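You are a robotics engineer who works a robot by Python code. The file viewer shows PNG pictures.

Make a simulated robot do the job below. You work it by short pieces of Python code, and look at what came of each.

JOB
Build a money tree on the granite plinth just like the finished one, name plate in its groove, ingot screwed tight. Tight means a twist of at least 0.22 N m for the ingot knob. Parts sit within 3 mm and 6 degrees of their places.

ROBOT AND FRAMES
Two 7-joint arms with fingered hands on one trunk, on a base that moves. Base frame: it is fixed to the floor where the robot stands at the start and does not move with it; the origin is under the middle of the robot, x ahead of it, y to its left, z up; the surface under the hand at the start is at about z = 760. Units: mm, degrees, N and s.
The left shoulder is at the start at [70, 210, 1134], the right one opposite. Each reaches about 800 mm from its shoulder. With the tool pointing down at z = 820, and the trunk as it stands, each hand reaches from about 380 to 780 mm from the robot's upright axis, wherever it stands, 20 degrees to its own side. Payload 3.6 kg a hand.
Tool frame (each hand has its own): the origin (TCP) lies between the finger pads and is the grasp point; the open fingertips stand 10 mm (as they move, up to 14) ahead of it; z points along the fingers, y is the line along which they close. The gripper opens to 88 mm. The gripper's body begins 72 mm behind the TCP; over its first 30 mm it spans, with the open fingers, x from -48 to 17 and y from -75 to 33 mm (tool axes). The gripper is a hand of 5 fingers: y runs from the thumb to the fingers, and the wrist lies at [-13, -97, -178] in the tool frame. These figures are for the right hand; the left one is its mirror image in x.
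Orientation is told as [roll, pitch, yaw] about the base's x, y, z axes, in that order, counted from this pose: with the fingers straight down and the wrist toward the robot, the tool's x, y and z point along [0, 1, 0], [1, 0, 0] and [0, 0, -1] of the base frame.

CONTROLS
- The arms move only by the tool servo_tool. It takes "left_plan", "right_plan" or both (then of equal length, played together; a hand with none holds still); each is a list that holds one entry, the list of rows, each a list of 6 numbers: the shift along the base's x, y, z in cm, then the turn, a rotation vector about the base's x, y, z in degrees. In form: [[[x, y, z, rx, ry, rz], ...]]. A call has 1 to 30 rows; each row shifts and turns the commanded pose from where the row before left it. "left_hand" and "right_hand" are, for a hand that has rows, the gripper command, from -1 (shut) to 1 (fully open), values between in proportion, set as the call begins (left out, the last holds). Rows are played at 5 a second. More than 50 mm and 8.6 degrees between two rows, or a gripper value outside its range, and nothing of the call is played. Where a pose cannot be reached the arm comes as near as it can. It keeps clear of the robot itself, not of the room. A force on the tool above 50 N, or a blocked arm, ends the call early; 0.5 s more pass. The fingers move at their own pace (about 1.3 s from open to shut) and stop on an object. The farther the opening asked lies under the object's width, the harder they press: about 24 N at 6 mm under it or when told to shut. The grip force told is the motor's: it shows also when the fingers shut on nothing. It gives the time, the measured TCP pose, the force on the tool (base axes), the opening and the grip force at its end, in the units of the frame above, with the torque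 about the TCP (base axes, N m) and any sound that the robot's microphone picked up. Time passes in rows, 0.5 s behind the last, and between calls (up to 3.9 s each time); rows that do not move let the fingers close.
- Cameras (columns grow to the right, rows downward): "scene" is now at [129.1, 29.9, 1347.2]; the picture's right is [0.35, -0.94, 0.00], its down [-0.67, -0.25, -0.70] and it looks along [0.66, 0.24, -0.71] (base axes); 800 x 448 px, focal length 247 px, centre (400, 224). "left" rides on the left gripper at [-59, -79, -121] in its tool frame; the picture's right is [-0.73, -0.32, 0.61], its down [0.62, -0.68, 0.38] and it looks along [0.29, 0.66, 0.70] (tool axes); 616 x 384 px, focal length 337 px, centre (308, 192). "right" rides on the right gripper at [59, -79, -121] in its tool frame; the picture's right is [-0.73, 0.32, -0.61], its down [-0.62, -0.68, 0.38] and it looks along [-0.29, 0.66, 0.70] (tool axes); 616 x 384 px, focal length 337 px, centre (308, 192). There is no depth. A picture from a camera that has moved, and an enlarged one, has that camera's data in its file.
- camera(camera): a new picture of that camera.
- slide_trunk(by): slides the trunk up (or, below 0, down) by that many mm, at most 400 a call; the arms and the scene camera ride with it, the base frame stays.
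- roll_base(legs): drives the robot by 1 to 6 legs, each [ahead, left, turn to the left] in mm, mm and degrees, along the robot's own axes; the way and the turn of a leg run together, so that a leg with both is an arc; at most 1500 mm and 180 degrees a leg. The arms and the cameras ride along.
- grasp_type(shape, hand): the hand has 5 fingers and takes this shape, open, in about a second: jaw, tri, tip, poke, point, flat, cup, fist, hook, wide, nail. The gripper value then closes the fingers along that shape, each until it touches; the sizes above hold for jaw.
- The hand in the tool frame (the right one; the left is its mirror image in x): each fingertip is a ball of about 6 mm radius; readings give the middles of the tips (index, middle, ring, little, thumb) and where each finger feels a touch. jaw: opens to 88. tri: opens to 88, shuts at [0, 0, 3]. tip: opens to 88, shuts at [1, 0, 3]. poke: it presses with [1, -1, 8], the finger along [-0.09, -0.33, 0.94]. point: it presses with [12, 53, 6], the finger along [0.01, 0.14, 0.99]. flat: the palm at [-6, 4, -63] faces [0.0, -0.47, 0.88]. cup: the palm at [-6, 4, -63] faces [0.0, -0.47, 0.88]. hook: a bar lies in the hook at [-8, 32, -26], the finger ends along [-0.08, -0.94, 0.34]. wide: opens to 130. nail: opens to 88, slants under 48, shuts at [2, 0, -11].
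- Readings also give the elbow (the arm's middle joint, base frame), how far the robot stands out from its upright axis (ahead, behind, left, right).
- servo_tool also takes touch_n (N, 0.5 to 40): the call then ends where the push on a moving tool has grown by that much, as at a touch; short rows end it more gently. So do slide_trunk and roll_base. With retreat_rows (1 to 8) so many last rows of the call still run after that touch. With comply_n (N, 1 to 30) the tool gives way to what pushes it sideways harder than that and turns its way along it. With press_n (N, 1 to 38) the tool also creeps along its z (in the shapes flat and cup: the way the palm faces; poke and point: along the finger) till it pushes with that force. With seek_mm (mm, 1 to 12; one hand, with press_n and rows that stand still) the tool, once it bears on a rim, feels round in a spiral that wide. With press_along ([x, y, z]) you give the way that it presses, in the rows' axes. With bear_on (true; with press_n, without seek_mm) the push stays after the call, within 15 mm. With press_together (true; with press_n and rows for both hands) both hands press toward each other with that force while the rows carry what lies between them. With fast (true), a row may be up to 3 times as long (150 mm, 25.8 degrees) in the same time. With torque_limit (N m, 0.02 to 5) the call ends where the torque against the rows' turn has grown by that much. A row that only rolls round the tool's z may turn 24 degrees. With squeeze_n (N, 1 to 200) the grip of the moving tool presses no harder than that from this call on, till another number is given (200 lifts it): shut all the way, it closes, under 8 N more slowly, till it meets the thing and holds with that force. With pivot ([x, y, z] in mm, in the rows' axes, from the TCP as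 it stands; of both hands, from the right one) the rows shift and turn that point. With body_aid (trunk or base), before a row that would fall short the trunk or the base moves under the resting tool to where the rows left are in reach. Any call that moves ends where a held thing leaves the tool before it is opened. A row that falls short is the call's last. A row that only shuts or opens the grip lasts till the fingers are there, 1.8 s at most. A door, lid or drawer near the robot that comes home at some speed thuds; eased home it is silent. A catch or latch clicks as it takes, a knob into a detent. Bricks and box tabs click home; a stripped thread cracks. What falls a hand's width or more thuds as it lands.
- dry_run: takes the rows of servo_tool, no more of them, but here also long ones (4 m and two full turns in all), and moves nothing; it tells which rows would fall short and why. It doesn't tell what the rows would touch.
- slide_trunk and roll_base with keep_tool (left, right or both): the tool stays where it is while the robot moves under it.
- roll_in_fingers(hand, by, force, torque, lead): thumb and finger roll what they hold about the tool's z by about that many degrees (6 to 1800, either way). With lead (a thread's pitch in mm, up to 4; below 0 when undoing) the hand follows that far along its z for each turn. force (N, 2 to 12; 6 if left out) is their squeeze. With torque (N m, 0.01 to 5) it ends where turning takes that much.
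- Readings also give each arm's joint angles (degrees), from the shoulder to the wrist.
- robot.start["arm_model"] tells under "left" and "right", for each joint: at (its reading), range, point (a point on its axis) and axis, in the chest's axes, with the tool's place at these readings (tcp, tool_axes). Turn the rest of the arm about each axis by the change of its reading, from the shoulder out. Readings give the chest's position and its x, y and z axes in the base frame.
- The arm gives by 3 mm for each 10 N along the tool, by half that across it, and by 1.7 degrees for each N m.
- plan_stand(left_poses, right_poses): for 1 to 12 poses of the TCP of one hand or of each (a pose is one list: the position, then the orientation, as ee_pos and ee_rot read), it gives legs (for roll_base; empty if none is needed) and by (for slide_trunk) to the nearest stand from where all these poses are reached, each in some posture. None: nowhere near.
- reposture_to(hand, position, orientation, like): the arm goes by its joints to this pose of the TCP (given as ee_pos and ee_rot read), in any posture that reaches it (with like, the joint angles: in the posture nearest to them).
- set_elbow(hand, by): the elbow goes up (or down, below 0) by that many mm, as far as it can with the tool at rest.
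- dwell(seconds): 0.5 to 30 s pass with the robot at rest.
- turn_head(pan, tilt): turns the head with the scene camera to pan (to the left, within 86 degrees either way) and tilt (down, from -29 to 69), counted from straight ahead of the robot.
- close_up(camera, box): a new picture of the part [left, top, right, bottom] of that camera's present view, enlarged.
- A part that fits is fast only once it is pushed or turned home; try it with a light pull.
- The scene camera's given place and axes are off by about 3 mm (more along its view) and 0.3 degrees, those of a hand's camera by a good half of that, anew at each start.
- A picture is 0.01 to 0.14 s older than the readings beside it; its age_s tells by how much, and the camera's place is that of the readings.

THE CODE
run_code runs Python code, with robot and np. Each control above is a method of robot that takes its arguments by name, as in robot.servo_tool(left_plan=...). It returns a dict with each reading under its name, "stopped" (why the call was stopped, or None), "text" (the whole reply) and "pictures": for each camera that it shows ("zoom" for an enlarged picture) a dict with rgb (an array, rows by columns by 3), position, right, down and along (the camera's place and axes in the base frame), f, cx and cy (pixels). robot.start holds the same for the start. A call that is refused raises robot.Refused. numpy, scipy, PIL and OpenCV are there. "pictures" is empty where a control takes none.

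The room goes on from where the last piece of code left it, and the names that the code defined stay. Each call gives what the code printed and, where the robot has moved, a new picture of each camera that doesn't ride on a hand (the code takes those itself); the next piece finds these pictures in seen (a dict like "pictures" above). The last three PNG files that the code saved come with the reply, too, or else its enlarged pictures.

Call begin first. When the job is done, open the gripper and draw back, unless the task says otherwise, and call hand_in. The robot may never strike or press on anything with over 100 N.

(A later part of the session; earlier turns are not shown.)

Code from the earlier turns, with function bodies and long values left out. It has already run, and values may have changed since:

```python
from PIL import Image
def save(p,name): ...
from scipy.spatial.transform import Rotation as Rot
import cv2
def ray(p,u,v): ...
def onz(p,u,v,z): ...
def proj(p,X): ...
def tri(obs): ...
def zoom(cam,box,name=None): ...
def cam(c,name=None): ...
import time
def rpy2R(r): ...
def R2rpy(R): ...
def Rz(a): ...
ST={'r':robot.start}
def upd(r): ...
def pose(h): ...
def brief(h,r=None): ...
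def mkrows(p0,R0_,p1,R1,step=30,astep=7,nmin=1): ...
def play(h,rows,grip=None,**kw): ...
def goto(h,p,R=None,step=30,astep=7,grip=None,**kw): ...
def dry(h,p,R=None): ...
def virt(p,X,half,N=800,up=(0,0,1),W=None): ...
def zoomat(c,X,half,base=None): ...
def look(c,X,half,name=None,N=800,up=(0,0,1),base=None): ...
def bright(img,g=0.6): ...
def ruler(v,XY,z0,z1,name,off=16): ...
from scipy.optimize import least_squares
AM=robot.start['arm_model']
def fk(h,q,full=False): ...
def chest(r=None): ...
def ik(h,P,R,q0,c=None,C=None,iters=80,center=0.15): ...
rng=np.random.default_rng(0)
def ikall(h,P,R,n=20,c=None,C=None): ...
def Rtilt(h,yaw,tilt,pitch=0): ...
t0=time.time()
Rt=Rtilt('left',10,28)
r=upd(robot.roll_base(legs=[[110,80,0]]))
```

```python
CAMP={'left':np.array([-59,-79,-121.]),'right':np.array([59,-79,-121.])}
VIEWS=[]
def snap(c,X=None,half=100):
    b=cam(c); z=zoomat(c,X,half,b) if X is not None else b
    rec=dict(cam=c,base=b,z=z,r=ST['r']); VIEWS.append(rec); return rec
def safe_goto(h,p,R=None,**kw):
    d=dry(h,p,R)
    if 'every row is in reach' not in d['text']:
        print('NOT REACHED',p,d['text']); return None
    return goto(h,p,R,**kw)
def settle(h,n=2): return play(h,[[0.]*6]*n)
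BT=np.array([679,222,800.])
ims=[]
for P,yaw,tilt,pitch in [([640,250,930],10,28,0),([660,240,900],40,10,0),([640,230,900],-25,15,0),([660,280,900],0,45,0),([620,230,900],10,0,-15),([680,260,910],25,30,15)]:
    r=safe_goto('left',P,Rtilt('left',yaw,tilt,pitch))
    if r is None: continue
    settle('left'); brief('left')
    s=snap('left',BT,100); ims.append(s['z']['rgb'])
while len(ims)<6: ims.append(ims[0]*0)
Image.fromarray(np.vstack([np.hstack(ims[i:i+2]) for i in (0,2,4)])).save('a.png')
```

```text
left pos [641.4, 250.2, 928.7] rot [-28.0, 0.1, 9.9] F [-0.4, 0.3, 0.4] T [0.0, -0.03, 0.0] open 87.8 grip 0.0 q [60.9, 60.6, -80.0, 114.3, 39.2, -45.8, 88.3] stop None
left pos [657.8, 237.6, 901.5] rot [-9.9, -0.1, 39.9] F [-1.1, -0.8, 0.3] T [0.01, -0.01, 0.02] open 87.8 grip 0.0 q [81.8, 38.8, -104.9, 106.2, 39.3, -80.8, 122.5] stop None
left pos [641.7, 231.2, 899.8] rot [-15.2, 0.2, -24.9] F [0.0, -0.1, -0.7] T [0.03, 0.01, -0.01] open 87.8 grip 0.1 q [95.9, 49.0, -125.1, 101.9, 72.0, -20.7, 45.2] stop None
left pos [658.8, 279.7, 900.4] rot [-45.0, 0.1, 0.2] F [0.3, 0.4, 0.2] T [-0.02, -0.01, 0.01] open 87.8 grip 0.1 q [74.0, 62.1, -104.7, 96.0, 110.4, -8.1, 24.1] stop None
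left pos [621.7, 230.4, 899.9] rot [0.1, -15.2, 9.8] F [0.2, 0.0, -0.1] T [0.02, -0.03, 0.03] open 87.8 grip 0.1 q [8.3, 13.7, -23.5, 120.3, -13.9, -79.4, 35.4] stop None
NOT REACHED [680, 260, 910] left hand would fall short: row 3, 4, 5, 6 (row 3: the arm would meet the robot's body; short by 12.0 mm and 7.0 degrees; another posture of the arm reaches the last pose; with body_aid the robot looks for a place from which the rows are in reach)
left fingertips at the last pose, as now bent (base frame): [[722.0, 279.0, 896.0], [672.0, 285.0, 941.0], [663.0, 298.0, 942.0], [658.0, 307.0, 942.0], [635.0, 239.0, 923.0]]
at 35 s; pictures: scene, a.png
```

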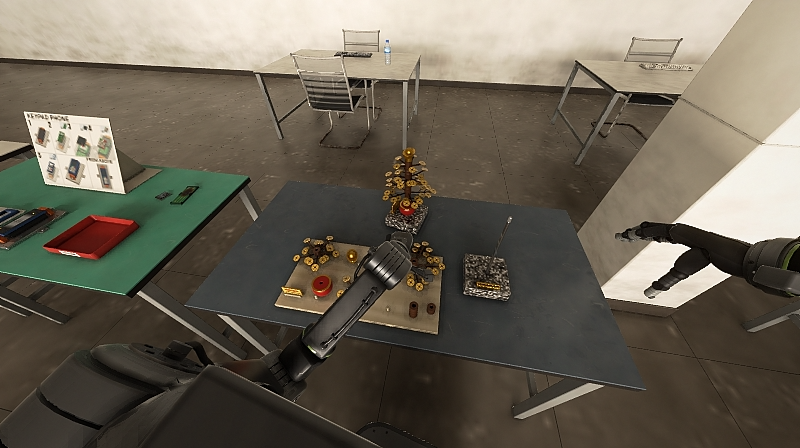

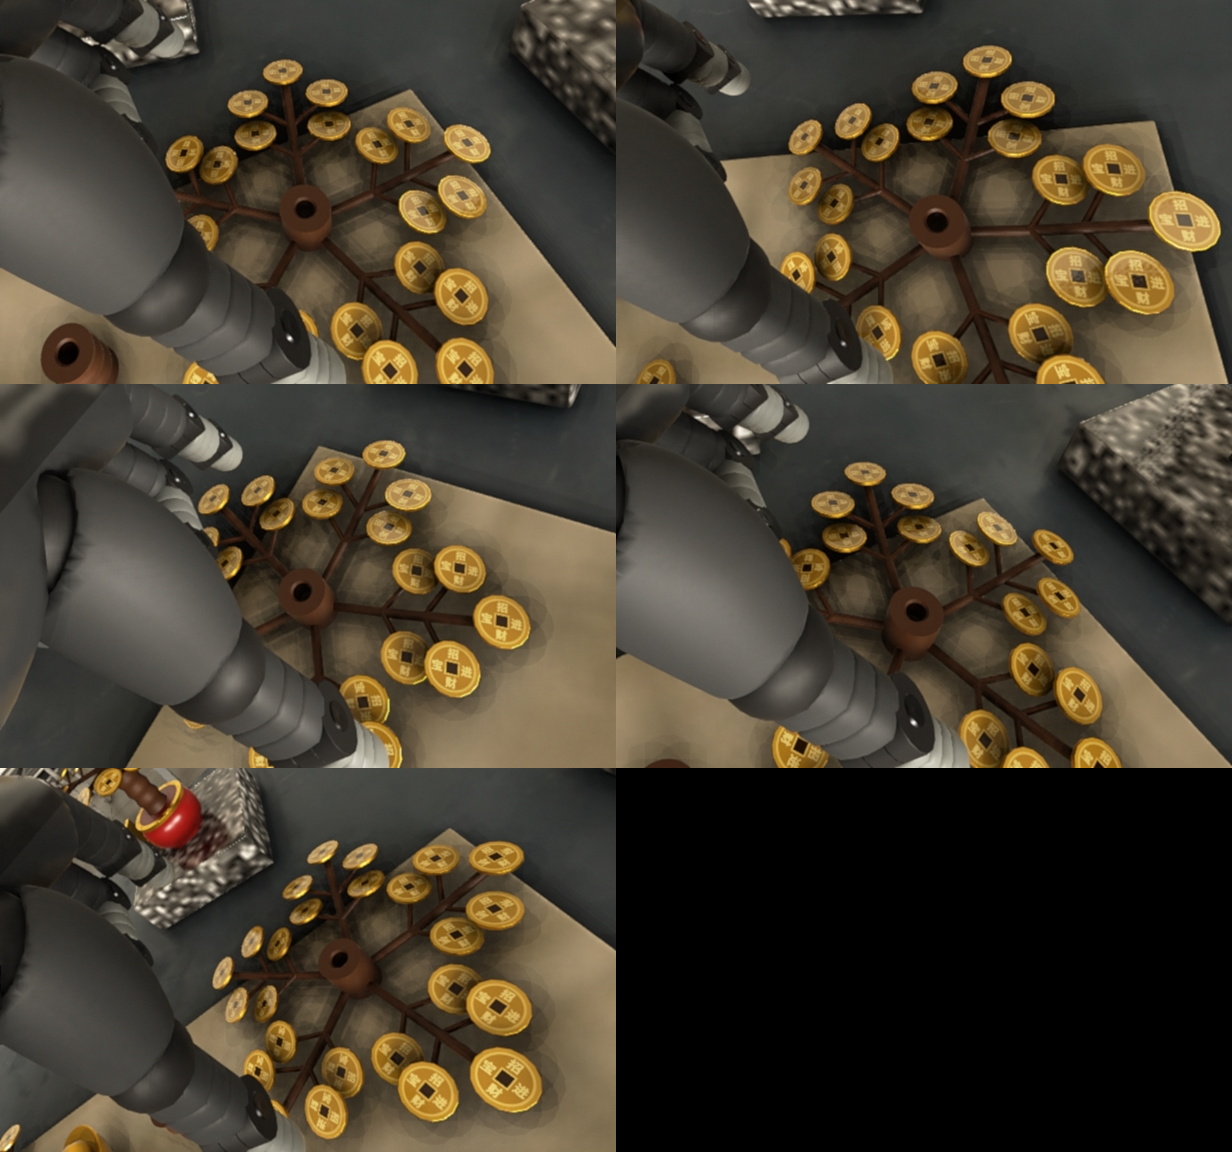

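```python
from scipy import ndimage as ndi
def coinholes(p,minA=8,maxA=900):
    im=p['rgb'].astype(float); R_,G_,B_=im[...,0],im[...,1],im[...,2]
    gold=(R_>105)&(G_>0.62*R_)
    lab,n=ndi.label(~gold); out=[]
    for i,sl in enumerate(ndi.find_objects(lab),1):
        m=lab[sl]==i; A=m.sum()
        if A<minA or A>maxA: continue
        if sl[0].start<3 or sl[1].start<3 or sl[0].stop>im.shape[0]-3 or sl[1].stop>im.shape[1]-3: continue
        s2=(slice(sl[0].start-3,sl[0].stop+3),slice(sl[1].start-3,sl[1].stop+3)); m2=lab[s2]==i
        ring=ndi.binary_dilation(m2,iterations=3)&~ndi.binary_dilation(m2,iterations=1)
        c=im[s2][ring].mean(0)
        if c[2]>0.62*c[0] or gold[s2][ring].mean()<0.95: continue
        yy,xx=np.nonzero(m); 
        hull=cv2.contourArea(cv2.convexHull(np.c_[xx,yy].astype(np.int32)))
        if hull>1.1*A: continue
        out.append((xx.mean()+sl[1].start+.5,yy.mean()+sl[0].start+.5,A))
    return np.array(out)
ims=[]
for s in VIEWS:
    s['pts']=coinholes(s['z']); im=s['z']['rgb'].copy()
    for u,v,A in s['pts']: cv2.circle(im,(int(u),int(v)),2,(0,255,255),-1)
    ims.append(im); print(len(s['pts']))
ims.append(ims[0]*0)
Image.fromarray(np.vstack([np.hstack(ims[i:i+2]) for i in (0,2,4)])).save('a.png')
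```

```text
12
14
10
8
12
at 35 s; pictures: a.png
```

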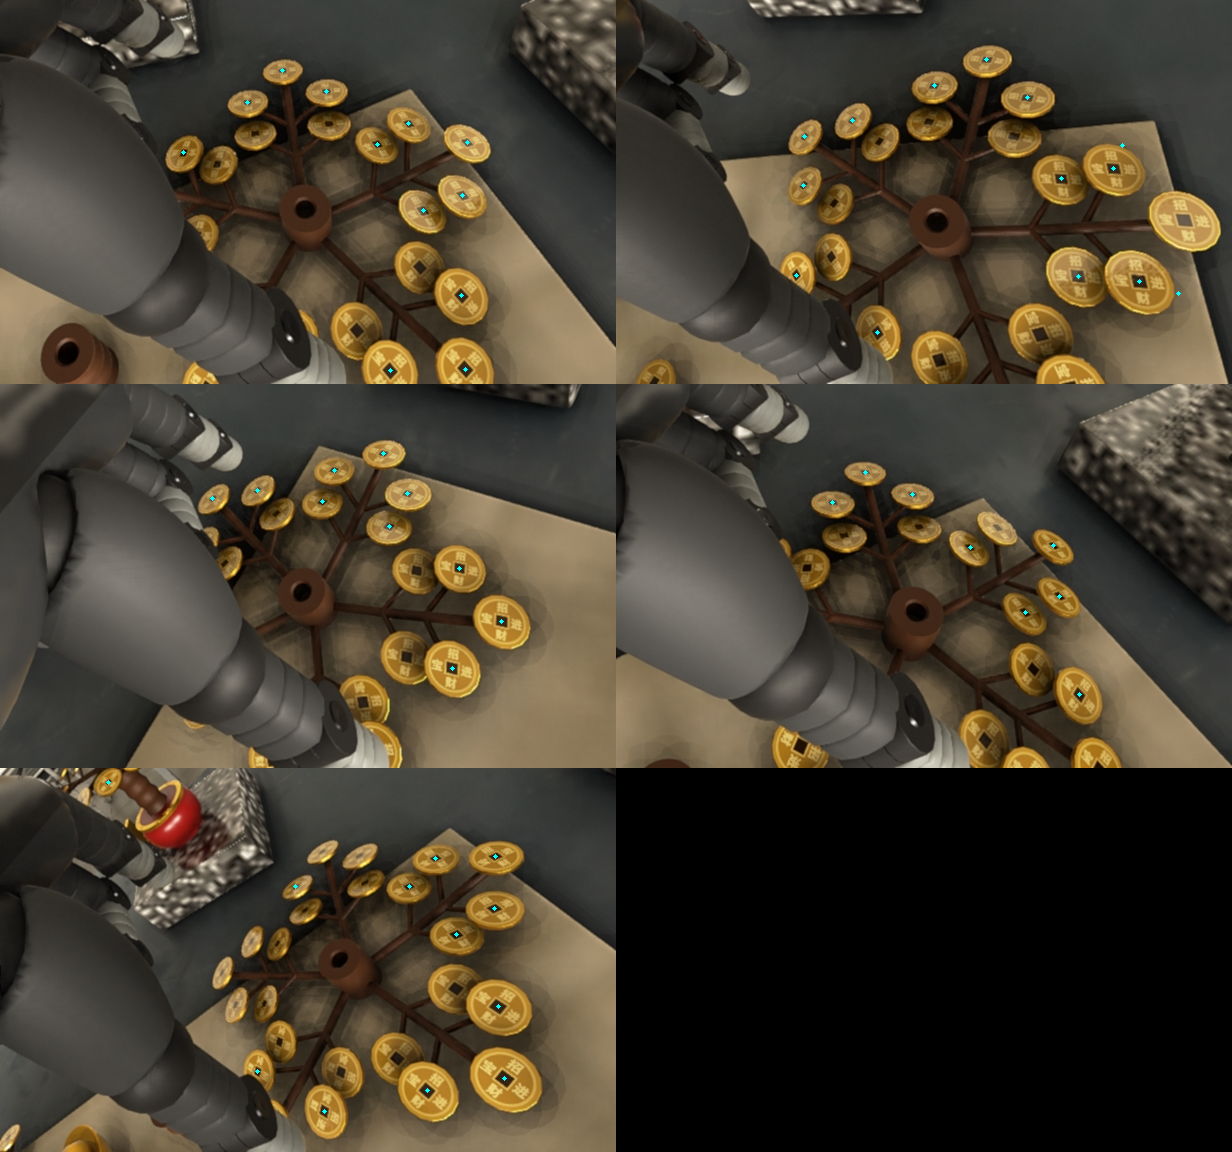

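```python
r=upd(robot.set_elbow(hand='left',by=200)); brief('left'); print(r['left_elbow'],r['chest position'])
ims=[]
for P,yaw,tilt,pitch in [([660,260,900],10,28,0),([680,260,900],35,35,10),([690,250,880],-10,30,15),([640,300,990],0,28,0),([700,230,900],55,30,-10),([660,290,930],20,55,-20)]:
    r=safe_goto('left',P,Rtilt('left',yaw,tilt,pitch))
    if r is None: continue
    settle('left'); brief('left'); print(ST['r']['left_elbow'])
    s=snap('left',BT,100); s['pts']=coinholes(s['z']); ims.append(s['z']['rgb'])
while len(ims)<6: ims.append(ims[0]*0)
Image.fromarray(np.vstack([np.hstack(ims[i:i+2]) for i in (0,2,4)])).save('a.png')
```

```text
left pos [621.6, 230.8, 900.1] rot [0.1, -15.2, 9.8] F [0.3, -0.3, -0.2] T [0.02, 0.01, -0.01] open 87.8 grip 0.1 q [10.6, 18.4, -27.4, 120.3, -12.2, -80.6, 40.8] stop None
[258.8, 372.6, 929.3] [113.0, 79.1, 1215.0]
left pos [660.4, 259.9, 901.9] rot [-28.0, 0.1, 9.9] F [-0.2, 1.2, -1.5] T [-0.01, 0.01, 0.04] open 87.8 grip 0.2 q [15.2, 23.2, -10.1, 107.1, 31.4, -71.3, 37.1] stop None
[280.7, 403.3, 945.1]
left pos [678.0, 259.2, 898.5] rot [-35.1, 9.8, 35.0] F [0.1, -0.6, -0.3] T [0.04, 0.0, 0.02] open 87.8 grip 0.1 q [16.1, 15.8, -9.1, 105.9, 16.1, -76.8, 63.7] stop None
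[290.0, 369.3, 936.6]
left pos [690.6, 251.8, 881.3] rot [-30.2, 15.1, -9.9] F [-0.3, 0.3, 0.1] T [0.0, 0.01, -0.02] open 87.8 grip 0.0 q [39.6, 32.0, -33.0, 77.6, 64.4, -71.0, 21.9] stop None
[368.5, 439.2, 1024.4]
left pos [640.7, 299.3, 988.6] rot [-27.6, 0.1, 0.1] F [-1.2, 0.1, 0.2] T [0.0, 0.03, -0.03] open 87.8 grip 0.0 q [29.1, 54.0, -25.3, 112.2, 60.9, -63.8, 44.3] stop None
[296.2, 532.7, 1058.0]
left pos [699.4, 228.2, 901.3] rot [-29.9, -10.1, 54.6] F [0.0, 0.7, 0.0] T [0.0, 0.02, -0.02] open 87.8 grip 0.1 q [20.1, 10.6, -29.0, 102.0, -24.9, -81.0, 89.6] stop None
[309.4, 334.4, 938.0]
left pos [661.7, 291.0, 929.3] rot [-54.7, -20.1, 20.2] F [-0.1, 1.0, 0.8] T [-0.01, -0.02, 0.02] open 87.8 grip 0.1 q [5.2, 48.8, -23.8, 107.6, 17.7, -14.0, 81.3] stop None
[226.9, 511.5, 1002.3]
at 49 s; pictures: scene, a.png
```

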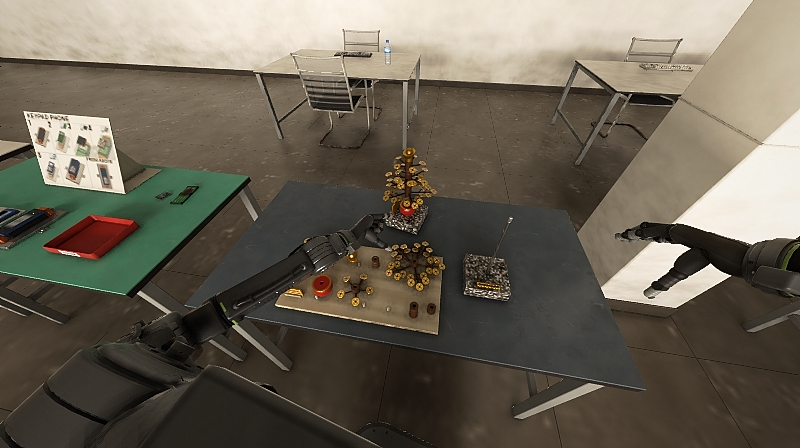

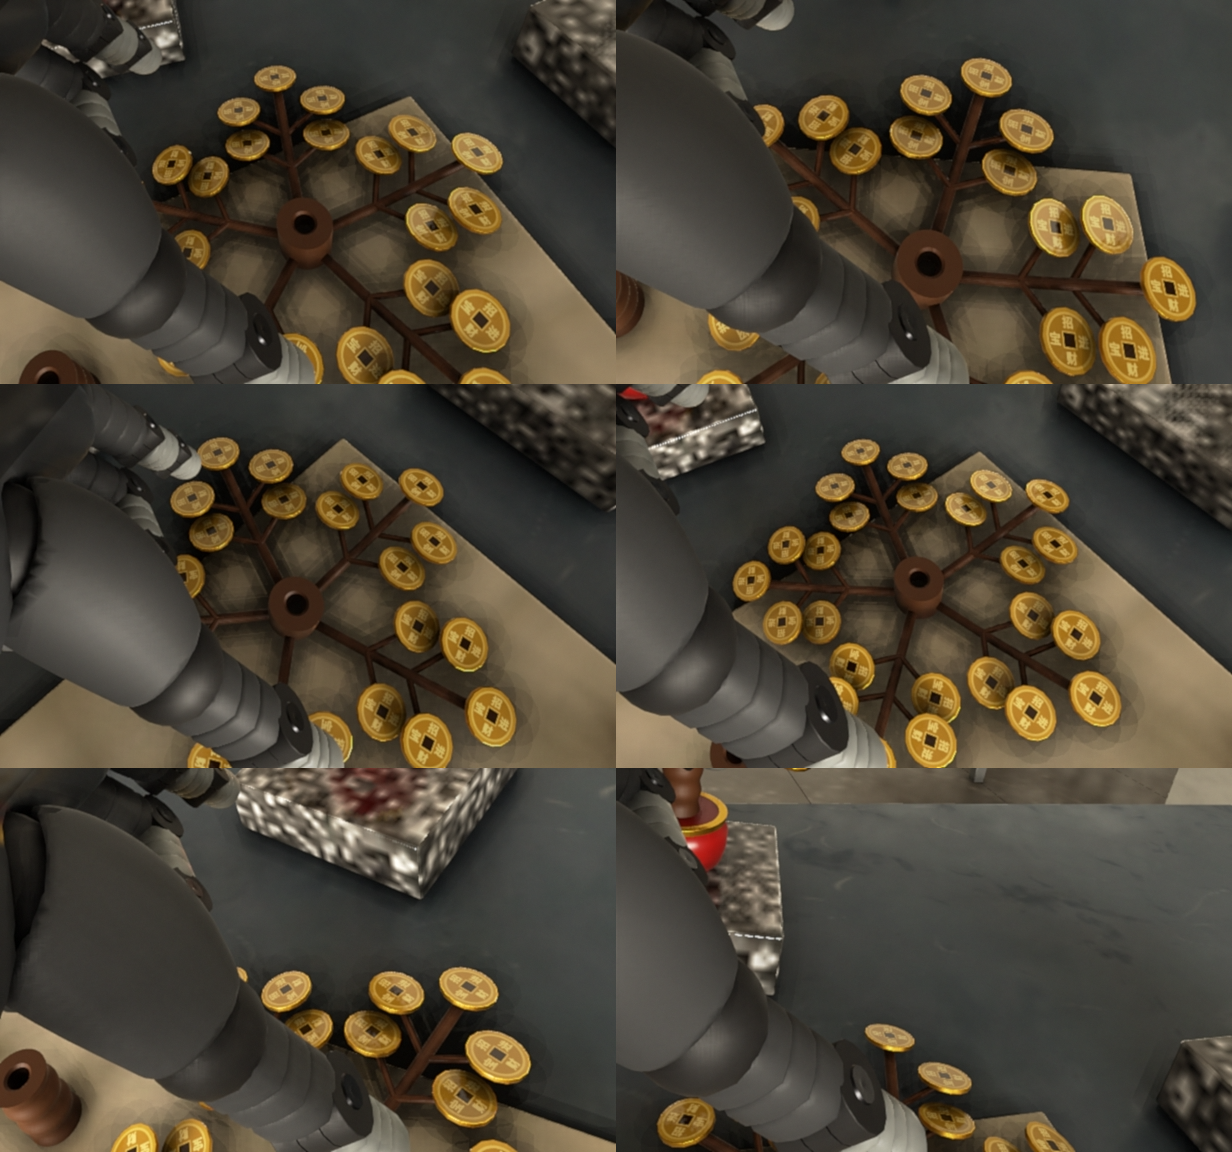

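```python
CAL={'left':np.zeros(6),'right':np.zeros(6),'scene':np.zeros(6)}
def corr(p,x):
    C=np.c_[p['right'],p['down'],p['along']]
    U,_,Vt=np.linalg.svd(C); C=U@Vt
    C2=C@Rot.from_rotvec(x[3:6],degrees=True).as_matrix()
    q=dict(p); q.update(position=np.array(p['position'])+C@x[:3],right=C2[:,0],down=C2[:,1],along=C2[:,2]); return q
def cluster(views,z=800,tol=8):
    cl=[]
    for i,s in enumerate(views):
        for u,v,A in s['pts']:
            X=onz(corr(s['z'],CAL[s['cam']]),u,v,z)
            for c in cl:
                if np.linalg.norm(c['X']-X)<tol and i not in [o[0] for o in c['o']]:
                    c['o'].append((i,u,v)); c['X']+= (X-c['X'])/len(c['o']); break
            else: cl.append(dict(X=X.copy(),o=[(i,u,v)]))
    return [c for c in cl if len(c['o'])>=3]
def bundle(views,cl,cams=('left',),sp=0.4,sr=0.08):
    n=len(views); nc=len(cams)
    def unpack(x): return x[:6*nc].reshape(nc,6),x[6*nc:6*nc+6*n].reshape(n,6),x[6*nc+6*n:].reshape(-1,3)
    def res(x,raw=False):
        cal,dv,X=unpack(x)
        ps=[corr(s['z'],(cal[cams.index(s['cam'])] if s['cam'] in cams else CAL[s['cam']])+dv[i]) for i,s in enumerate(views)]
        e=np.array([proj(ps[i],X[k])-(u,v) for k,c in enumerate(cl) for i,u,v in c['o']])
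        if raw: return e
        return np.r_[e.ravel()/0.5,(dv/[sp,sp,sp,sr,sr,sr]).ravel(),(cal/[2,2,2,.25,.25,.25]).ravel()]
    x0=np.r_[np.concatenate([CAL[c] for c in cams]),np.zeros(6*n),np.concatenate([c['X'] for c in cl])]
    o=least_squares(res,x0,loss='soft_l1',f_scale=2)
    cal,dv,X=unpack(o.x); e=res(o.x,True)
    cov=np.linalg.inv(o.jac.T@o.jac)
    print('cal',cal,'sd',np.sqrt(np.diag(cov))[:6*nc],'rms px',np.sqrt((e**2).mean()),'med',np.median(np.abs(e)))
    print('dv rms',np.sqrt((dv**2).mean(0)))
    return cal,dv,X
cl=cluster(VIEWS); print(len(cl),[len(c['o']) for c in cl])
cal,dv,X=bundle(VIEWS,cl); print(dv)
for x in X: print(x,np.linalg.norm(x[:2]-BT[:2]).round(1),np.degrees(np.arctan2(*(x-BT)[1::-1])).round(1))
```

```text
12 [9, 10, 8, 8, 7, 8, 6, 9, 7, 7, 5, 5]
cal [[-0.97 -0.43  4.09  0.18  0.05 -0.01]] sd [0.75 0.86 1.1  0.14 0.15 0.16] rms px 0.13719909406258624 med 0.076628340898651
dv rms [0.21 0.22 0.22 0.04 0.05 0.02]
[[ 0.13 -0.26 -0.3   0.04  0.03 -0.02]
 [-0.24 -0.37  0.01  0.05 -0.06 -0.05]
 [-0.31  0.14  0.46 -0.03 -0.05  0.01]
 [ 0.09 -0.25  0.12  0.06  0.01 -0.  ]
 [ 0.24  0.24 -0.43 -0.02  0.11  0.01]
 [ 0.06  0.19  0.13 -0.05 -0.   -0.01]
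 [-0.05  0.25 -0.11 -0.05 -0.    0.02]
 [ 0.42  0.25  0.04 -0.05  0.07  0.02]
 [-0.14 -0.07  0.03  0.03 -0.02  0.03]
 [-0.01 -0.11  0.1   0.02 -0.01 -0.02]
 [-0.2  -0.05  0.08  0.02 -0.05  0.02]]
[774.55 210.54 789.51] 96.2 -6.8
[753.75 191.09 788.61] 80.9 -22.5
[759.61 234.78 788.61] 81.6 9.0
[721.71 157.6  788.72] 77.3 -56.4
[716.32 175.82 785.65] 59.4 -51.1
[703.25 136.08 789.83] 89.3 -74.2
[737.61 275.55 788.4 ] 79.4 42.4
[678.45 149.73 788.65] 72.3 -90.4
[676.95 168.73 785.64] 53.3 -92.2
[636.63 169.86 788.65] 67.2 -129.1
[610.43 180.73 789.66] 80.0 -149.0
[615.78 208.6  788.51] 64.6 -168.0
at 49 s; pictures: none, as the robot has not moved
```

```python
CAL['left']=cal[0].copy(); BIGX=X.copy()
_cam=cam;_zoom=zoom
def cam(c,name=None):
    p=robot.camera(camera=c)['pictures'][c]; q=corr(p,CAL[c]); q['raw']=p
    if name: save(p,name)
    return q
def zoom(c,box,name=None):
    p=robot.close_up(camera=c,box=[int(round(b)) for b in box])['pictures']['zoom']; q=corr(p,CAL[c]); q['raw']=p
    if name: save(p,name)
    return q
def grid(ims,name,cols=2):
    ims=list(ims); H=max(i.shape[0] for i in ims); W=max(i.shape[1] for i in ims)
    ims=[np.pad(i,((0,H-i.shape[0]),(0,W-i.shape[1]),(0,0))) for i in ims]
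    while len(ims)%cols: ims.append(ims[0]*0)
    Image.fromarray(np.vstack([np.hstack(ims[i:i+cols]) for i in range(0,len(ims),cols)])).save(name)
r=safe_goto('left',[620,250,1080],Rtilt('left',10,28)); brief('left')
r=upd(robot.set_elbow(hand='left',by=150)); brief('left'); print(r['left_elbow'],r['chest position'])
RT=np.array([719,6,1026.]); RV=[]; ims=[]
for P,yaw,tilt,pitch in [([700,70,1085],10,28,0),([715,20,1085],10,28,0),([690,10,1085],40,20,0),([690,70,1080],-25,35,0),([640,60,1040],0,20,-25)]:
    r=safe_goto('left',P,Rtilt('left',yaw,tilt,pitch))
    if r is None: continue
    settle('left'); brief('left'); print(ST['r']['left_elbow'])
    b=cam('left'); z=zoomat('left',RT,20,b); z2=zoomat('left',[719,6,800],90,b); RV.append((b,z,z2)); ims+= [z['rgb'],z2['rgb']]
grid(ims[:6],'a.png'); grid(ims[6:],'b.png')
```

```text
left pos [618.4, 250.1, 1079.5] rot [-28.4, 0.2, 9.9] F [-0.3, -0.7, -0.6] T [-0.03, 0.04, 0.01] open 87.8 grip 0.0 q [50.7, 57.5, -40.0, 125.4, 56.9, -75.3, 74.8] stop None
left pos [617.9, 249.6, 1079.9] rot [-28.5, 0.1, 10.0] F [0.4, -0.1, -0.2] T [0.01, -0.01, 0.03] open 87.8 grip 0.1 q [113.1, 65.4, -113.4, 125.5, 62.9, -48.3, 92.4] stop None
[325.9, 559.7, 1265.6] [113.0, 79.3, 1215.7]
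left pos [700.3, 68.8, 1083.7] rot [-28.2, 0.0, 9.9] F [-0.1, -0.3, -0.1] T [0.01, -0.02, 0.02] open 87.8 grip 0.1 q [107.5, 27.0, -108.2, 99.9, 62.2, -51.3, 107.4] stop None
[455.1, 402.0, 1290.5]
left pos [714.2, 19.5, 1085.0] rot [-27.6, 0.0, 9.8] F [-0.2, 0.0, 0.1] T [-0.03, 0.01, -0.05] open 87.8 grip 0.1 q [105.5, 17.5, -106.0, 90.5, 64.1, -53.1, 106.4] stop None
[470.8, 355.9, 1286.7]
left pos [691.1, 11.2, 1085.1] rot [-20.1, 0.0, 40.3] F [0.4, -0.6, -0.2] T [-0.02, -0.01, -0.01] open 87.8 grip 0.0 q [114.8, 0.7, -114.2, 84.8, 75.4, -75.4, 134.0] stop None
[463.4, 271.8, 1330.5]
left pos [690.6, 72.0, 1079.9] rot [-35.0, 0.0, -25.1] F [-0.2, 0.2, -0.4] T [0.0, -0.02, 0.03] open 87.8 grip 0.0 q [98.1, 32.6, -100.5, 87.4, 108.0, -35.8, 34.8] stop None
[454.4, 430.4, 1245.5]
left pos [637.5, 58.0, 1040.5] rot [-20.3, -25.0, 0.0] F [0.0, 0.5, -0.3] T [-0.01, -0.01, -0.01] open 87.8 grip 0.1 q [96.3, 28.4, -109.2, 121.4, 17.4, -69.7, 119.8] stop None
[461.3, 410.1, 1231.5]
at 66 s; pictures: scene, a.png, b.png
```

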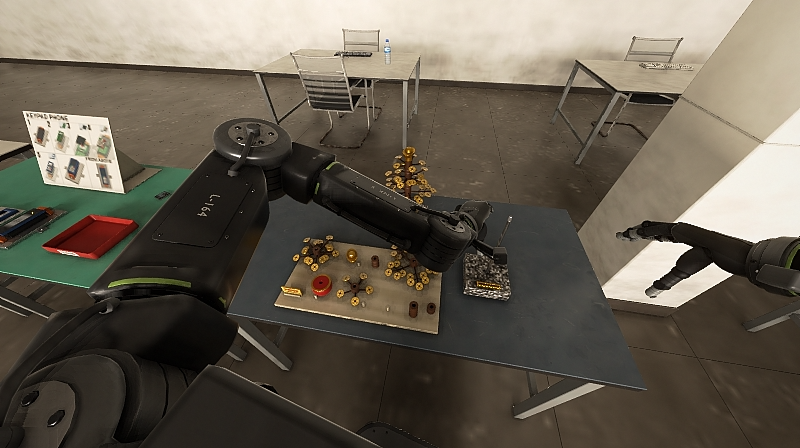

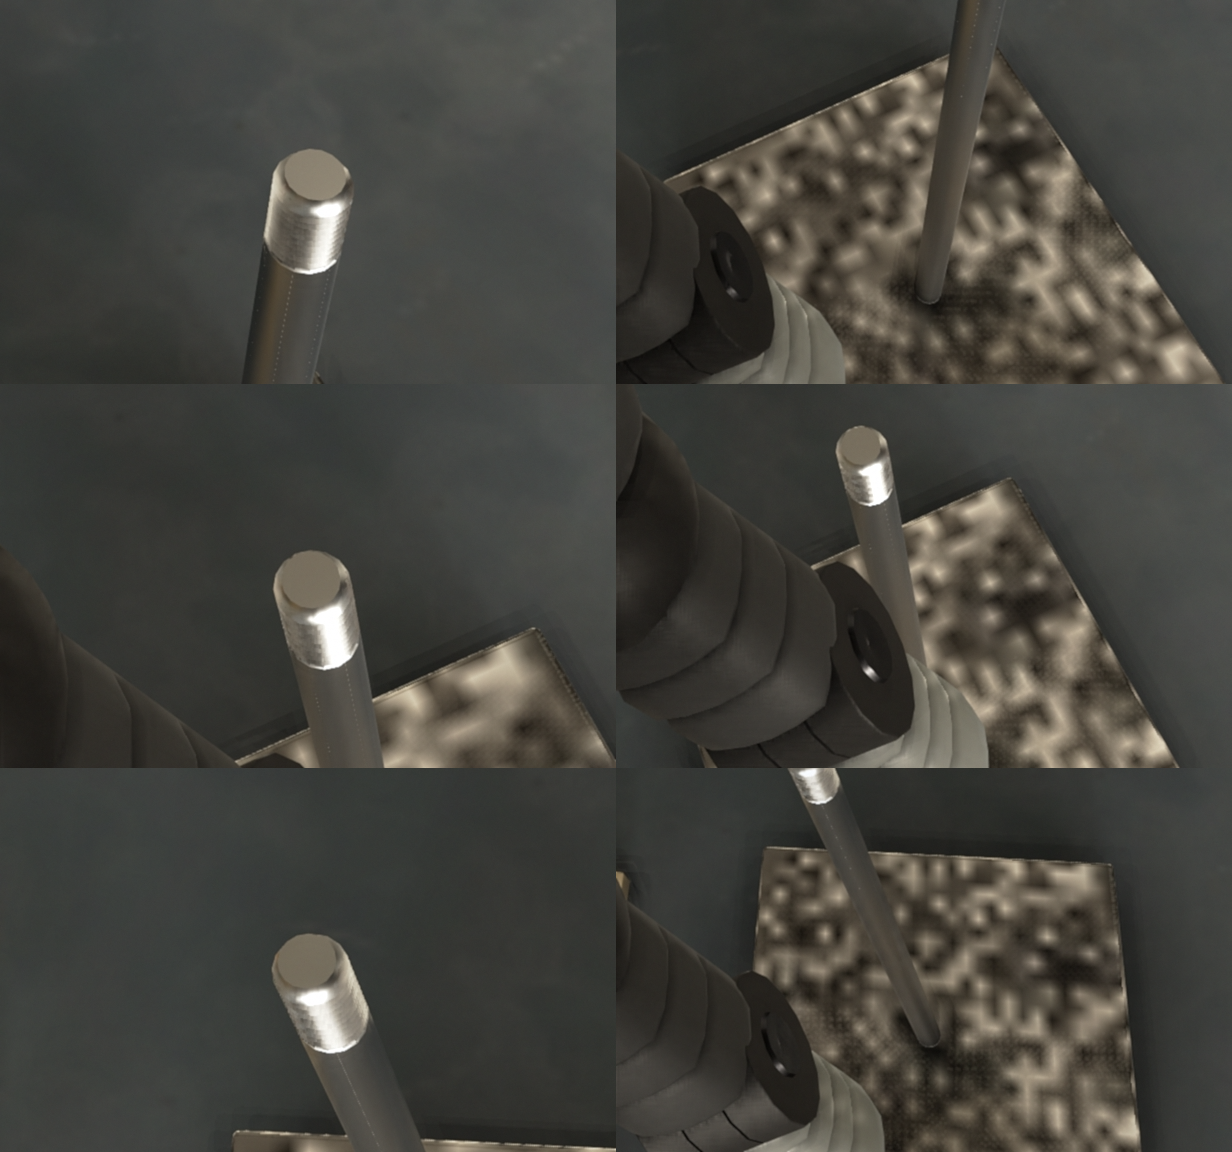

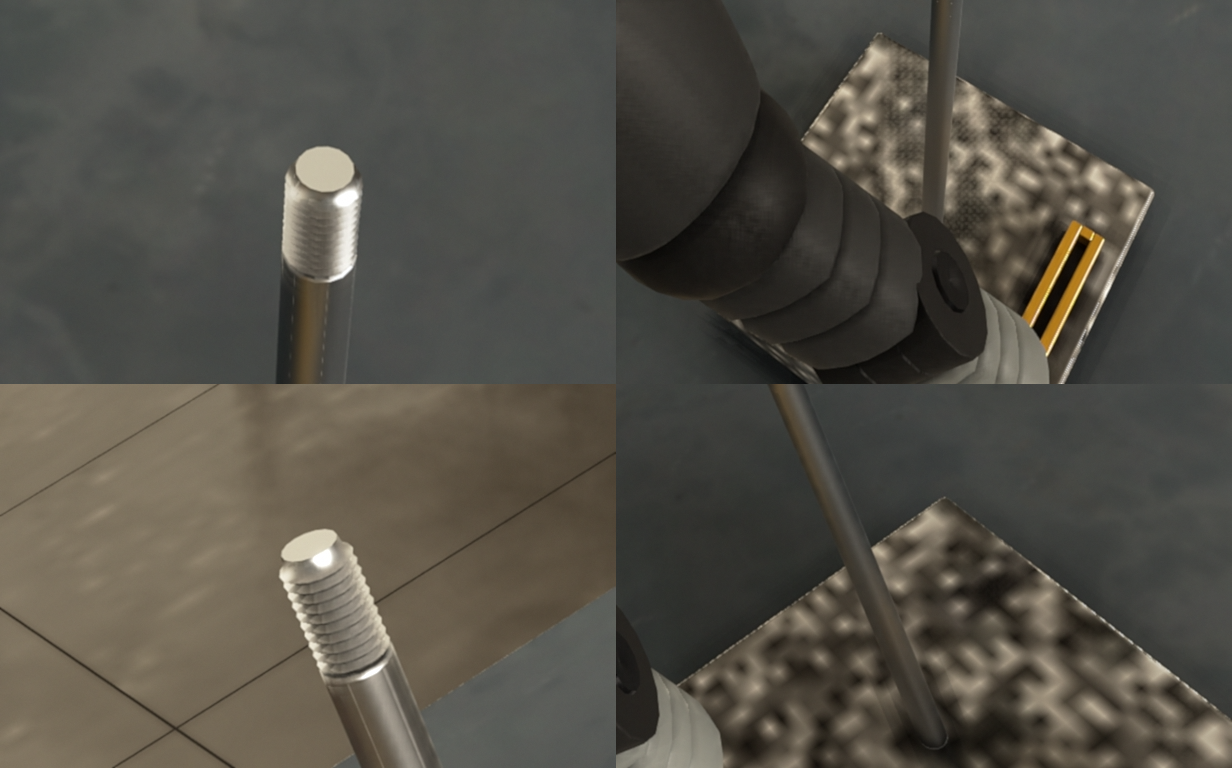

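```python
obs=[(RV[0][1],315.5,175),(RV[1][1],310.5,577-384),(RV[2][1],307.5,961-768),(RV[3][1],324.7,169.5),(RV[4][1],309,545.5-384)]
print(tri(obs))
print('foot',tri([(RV[0][2],928.5-616,294),(RV[2][2],929-616,1038-768),(RV[4][2],934-616,738-384)]))
print('BR',tri([(RV[1][2],1013-616,478-384),(RV[2][2],1112-616,864-768),(RV[3][2],879-616,33),(RV[4][2],944-616,497-384)]))
for z in (796,798,800): print(z,onz(RV[2][2],765-616,847-768,z),onz(RV[2][2],1112-616,864-768,z),onz(RV[3][2],1154-616,191,z),onz(RV[0][2],928.5-616,294,z),onz(RV[2][2],929-616,1038-768,z))
grid([RV[i][0]['rgb'] for i in range(5)],'a.png')
```

```text
(array([ 717.91,    5.26, 1029.72]), [1.02, 0.79, 0.6, 0.4, 0.19])
foot (array([718.12,   4.25, 799.4 ]), [0.73, 0.49, 0.51])
BR (array([789.6 , -45.45, 800.92]), [0.51, 1.04, 0.59, 0.18])
796 [769.85  77.34 796.  ] [792.46 -45.44 796.  ] [668.02 -69.87 796.  ] [719.33   4.34 796.  ] [718.24   4.6  796.  ]
798 [769.25  76.74 798.  ] [791.74 -45.45 798.  ] [667.85 -68.95 798.  ] [718.89   4.62 798.  ] [717.88   4.35 798.  ]
800 [768.64  76.15 800.  ] [791.03 -45.47 800.  ] [667.68 -68.03 800.  ] [718.45   4.9  800.  ] [717.52   4.1  800.  ]
at 66 s; pictures: a.png
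```

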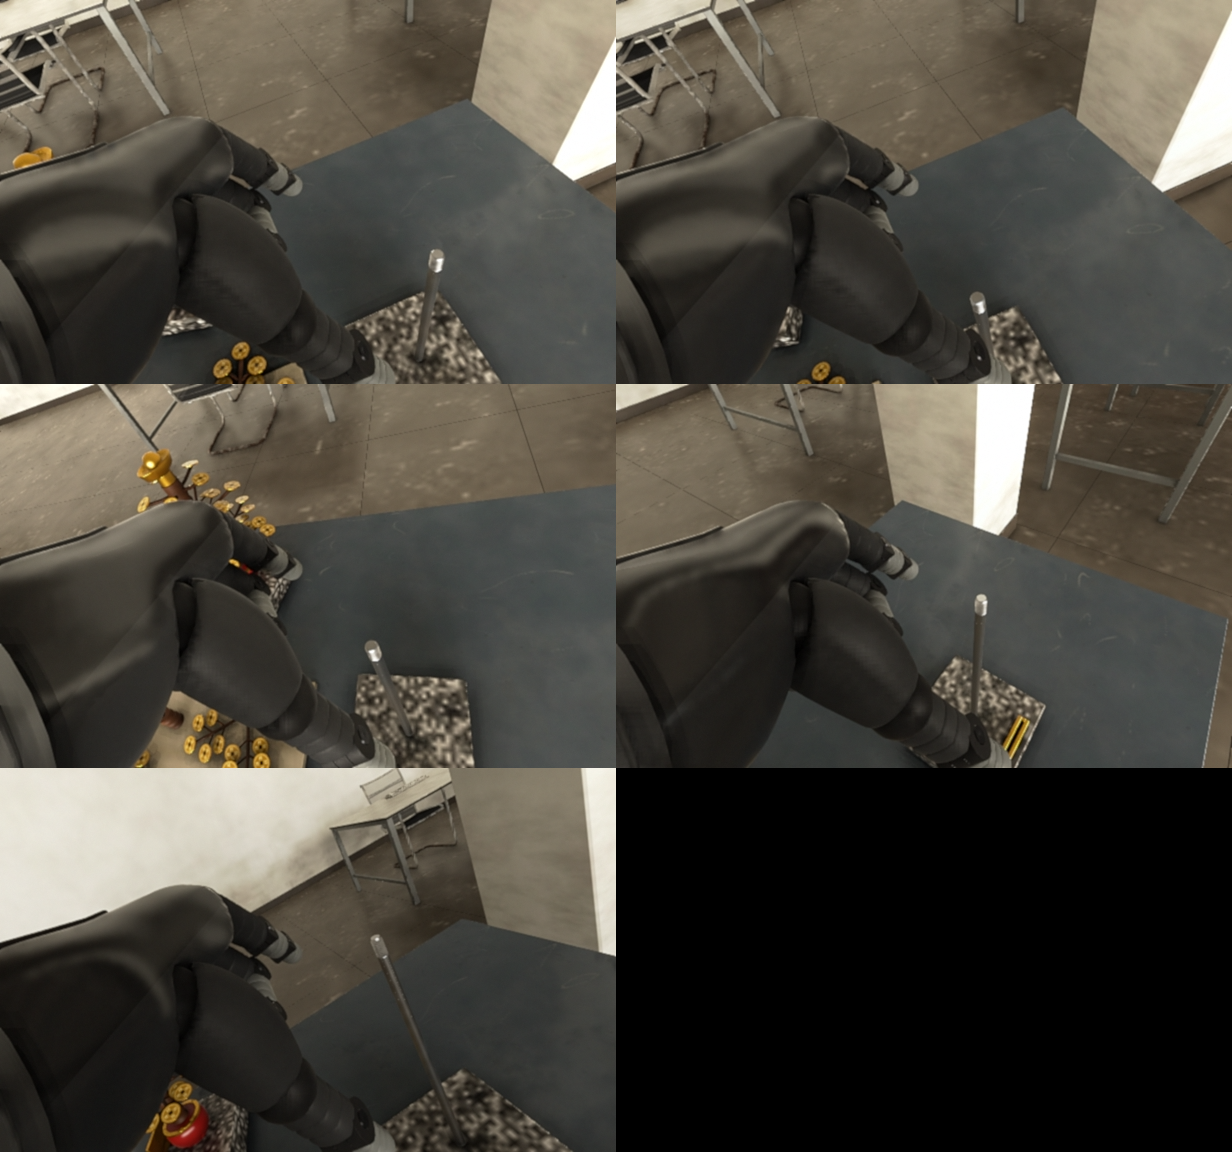

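```python
ROD=np.array([718.0,4.8]); RODTOP=1029.7
r=safe_goto('left',[660,100,1130],Rtilt('left',0,20,-10))
MV=[];ims=[]
for P,yaw,tilt,pitch in [([780,330,1140],0,15,-5),([740,380,1100],-5,25,-15),([780,450,1100],-35,20,-15),([780,260,1120],25,20,-10)]:
    r=safe_goto('left',P,Rtilt('left',yaw,tilt,pitch))
    if r is None: continue
    settle('left'); brief('left'); print(ST['r']['left_elbow'])
    b=cam('left'); z=zoomat('left',[894,318,930],110,b); MV.append(z); ims+= [z['rgb']]
grid(ims,'a.png')
```

```text
left pos [778.6, 329.7, 1140.6] rot [-14.7, -4.8, 0.1] F [0.3, -0.2, -0.7] T [0.01, 0.0, 0.01] open 87.8 grip 0.1 q [108.4, 48.4, -102.9, 77.9, 91.2, -50.5, 36.4] stop None
[394.6, 502.8, 1280.0]
left pos [739.2, 379.2, 1101.2] rot [-25.2, -14.9, -5.1] F [0.4, -0.1, 0.0] T [-0.02, -0.03, -0.01] open 87.8 grip 0.0 q [96.3, 66.1, -96.3, 87.9, 103.7, -33.1, 16.0] stop None
[328.5, 559.1, 1225.5]
NOT REACHED [780, 450, 1100] left hand would fall short: row 4 (row 4: the arm is stretched; short by 5.0 mm and 2.0 degrees; no clear posture reaches the last pose from here; it does with the base 100.0 mm ahead and 0.0 to the left; it does with the tool turned by [24.0, -16.0, 8.0] degrees about the base axes; with body_aid the robot looks for a place from which the rows are in reach)
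left fingertips at the last pose, as now bent (base frame): [[820.0, 423.0, 1109.0], [782.0, 474.0, 1130.0], [788.0, 489.0, 1132.0], [793.0, 498.0, 1134.0], [741.0, 478.0, 1084.0]]
left pos [781.1, 261.2, 1119.2] rot [-20.1, -10.4, 25.4] F [0.2, -0.5, 0.1] T [0.0, 0.01, 0.01] open 87.8 grip 0.1 q [107.4, 41.5, -105.7, 91.9, 56.4, -58.9, 94.0] stop None
[420.9, 475.5, 1281.1]
at 75 s; pictures: scene, a.png
```

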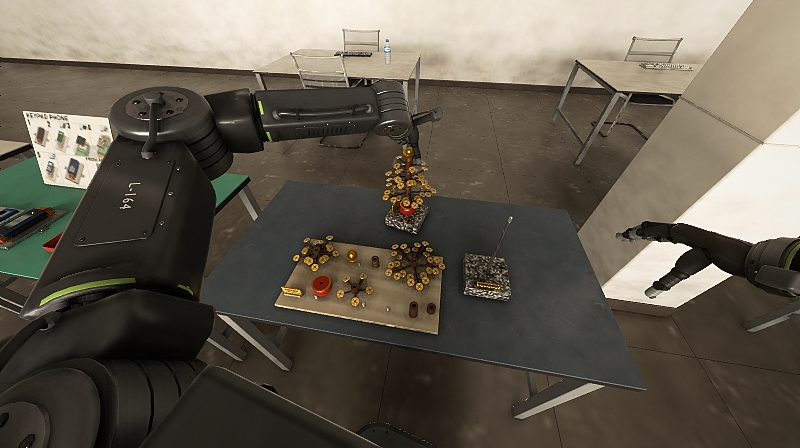

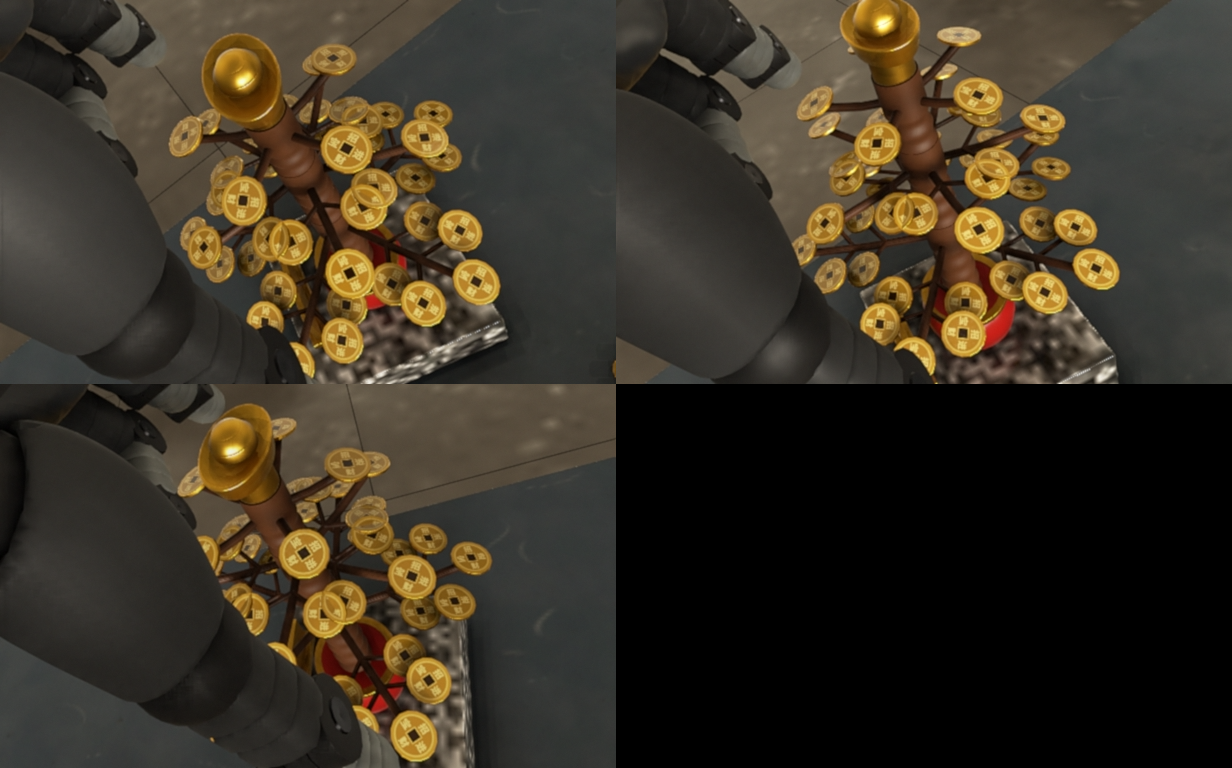

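```python
def T3(a,b,c):
    o=[(MV[i],*uv) for i,uv in enumerate([a,(b[0]-616,b[1]) if b else None,(c[0],c[1]-384) if c else None]) if uv]
    return tri(o)
pts={'s_right':((347,149),(978,96),(304,553)),'s_left':((244,200),(877,145),None),'s_farR':((334,59),(958,36),(348,463)),'s_farL':((185,136),(814,103),None),
'm_near':((350,273),(979,229),None),'m_right':((425,138),(1043,119),(412,577)),'m_left':((205,246),(826,223),None),
'b_right':((476,282),(1096,268),(414,736)),'b_r2':((460,230),(1075,227),(429,680)),'b_r3':((423,304),(1045,293),None),'b_l1':((342,341),(964,333),None),'b_l2':((265,320),(880,324),None)}
MP={}
for k,v in pts.items():
    X_,e=T3(*v); MP[k]=X_; print(k,X_,e)
def circfit(P):
    P=np.array(P)[:,:2]; A=np.c_[2*P,np.ones(len(P))]; s=np.linalg.lstsq(A,(P**2).sum(1),rcond=None)[0]; return s[:2],np.sqrt(s[2]+s[:2]@s[:2])
mc,rr_=circfit([MP[k] for k in MP if k[0]=='s']); print(mc,rr_)
for k,x in MP.items(): print(k,np.linalg.norm(x[:2]-mc).round(1),(np.degrees(np.arctan2(*(x[:2]-mc)[::-1]))%72).round(1))
print('corner',onz(MV[0],505,326,800),onz(MV[1],1113-616,356,800),onz(MV[1],862-616,289,800))
tips=BIGX[BIGX[:,2]>789.2]; c_,r_=circfit(tips); print(c_,r_,[np.degrees(np.arctan2(*(x[:2]-c_)[::-1]))%72 for x in tips])
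c2,r2=circfit(BIGX[(BIGX[:,2]>788)&(BIGX[:,2]<789.2)]); print(c2,r2)
```

```text
s_right [ 853.76  290.8  1012.58] [0.34, 0.06, 0.29]
s_left [ 858.73  341.79 1009.7 ] [0.08, 0.08]
s_farR [ 901.95  272.59 1012.41] [0.29, 0.31, 0.18]
s_farL [ 907.08  355.35 1011.78] [0.07, 0.07]
m_near [825.53 317.37 965.95] [0.18, 0.18]
m_right [866.54 253.16 966.78] [0.56, 0.1, 0.47]
m_left [875.11 377.19 964.21] [0.24, 0.24]
b_right [816.61 266.33 907.41] [0.64, 0.14, 0.6]
b_r2 [844.07 257.62 905.94] [0.54, 0.13, 0.43]
b_r3 [820.16 294.55 904.88] [0.42, 0.42]
b_l1 [822.17 340.43 905.62] [0.44, 0.44]
b_l2 [853.12 374.85 900.97] [0.44, 0.44]
[891.32 314.26] 43.49266285348758
s_right 44.3 68.0
s_left 42.7 67.8
s_farR 43.0 68.3
s_farL 44.0 69.0
m_near 65.9 33.3
m_right 65.9 31.9
m_left 65.0 32.4
b_right 88.8 68.7
b_r2 73.8 14.2
b_r3 73.8 51.5
b_l1 73.9 15.3
b_l2 71.6 50.2
corner [823.54 255.85 800.  ] [826.59 255.07 800.  ] [958.51 369.54 800.  ]
[687.63 222.41] 87.7316467238664 [np.float64(64.2225394454477), np.float64(64.26107277623503), np.float64(64.36219752228965)]
[687.6  222.25] 73.09614888181801
at 75 s; pictures: none, as the robot has not moved
```

```python
TGT=dict(pot=([507,438,812],45),small=([540,345,797],60),mid=([620,525,797],85),ingot=([655,415,800],35),spM=([668,337,805],25),spL=([532,174,822],35),spS=([537,133,797],25),plate=([462,515,790],45))
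SV={k:[] for k in TGT}
def survey(keys):
    b=cam('left'); ims=[b['rgb']]
    for k in keys:
        X_,h_=TGT[k]; u,v=proj(b,X_)
        if 0<u<616 and 0<v<384:
            z=zoomat('left',X_,h_,b); SV[k].append(z); ims.append(z['rgb'])
    return ims
r=safe_goto('left',[660,380,1080],Rtilt('left',10,28))
allims=[]
for P,yaw,tilt,pitch,keys in [([620,560,900],10,28,0,['mid','ingot','spM']),([610,540,900],35,15,0,['mid','ingot']),([620,460,890],0,28,0,['ingot','spM'])]:
    r=safe_goto('left',P,Rtilt('left',yaw,tilt,pitch))
    if r is None: continue
    settle('left'); brief('left'); print(ST['r']['left_elbow'])
    allims+=survey(keys)
grid(allims,'a.png',3)
```

```text
left pos [618.6, 557.5, 900.9] rot [-28.0, -0.1, 10.2] F [0.1, 1.3, -1.0] T [0.02, 0.0, -0.04] open 87.8 grip 0.1 q [74.7, 81.3, -103.5, 78.6, 137.7, -25.6, -18.0] stop None
[251.3, 587.1, 1189.3]
left pos [610.9, 539.6, 899.5] rot [-15.3, 0.2, 34.9] F [-0.6, -0.1, -0.8] T [-0.03, 0.0, -0.01] open 87.8 grip 0.1 q [85.6, 83.2, -112.3, 101.1, 45.7, -36.1, 85.3] stop None
[243.1, 591.2, 1199.7]
left pos [617.9, 459.5, 891.5] rot [-27.6, 0.0, 0.0] F [-0.5, -0.1, -0.5] T [0.0, 0.0, 0.01] open 87.8 grip 0.1 q [77.9, 77.7, -108.0, 90.0, 125.1, -20.8, -8.1] stop None
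[271.0, 584.5, 1192.4]
at 85 s; pictures: scene, a.png
```

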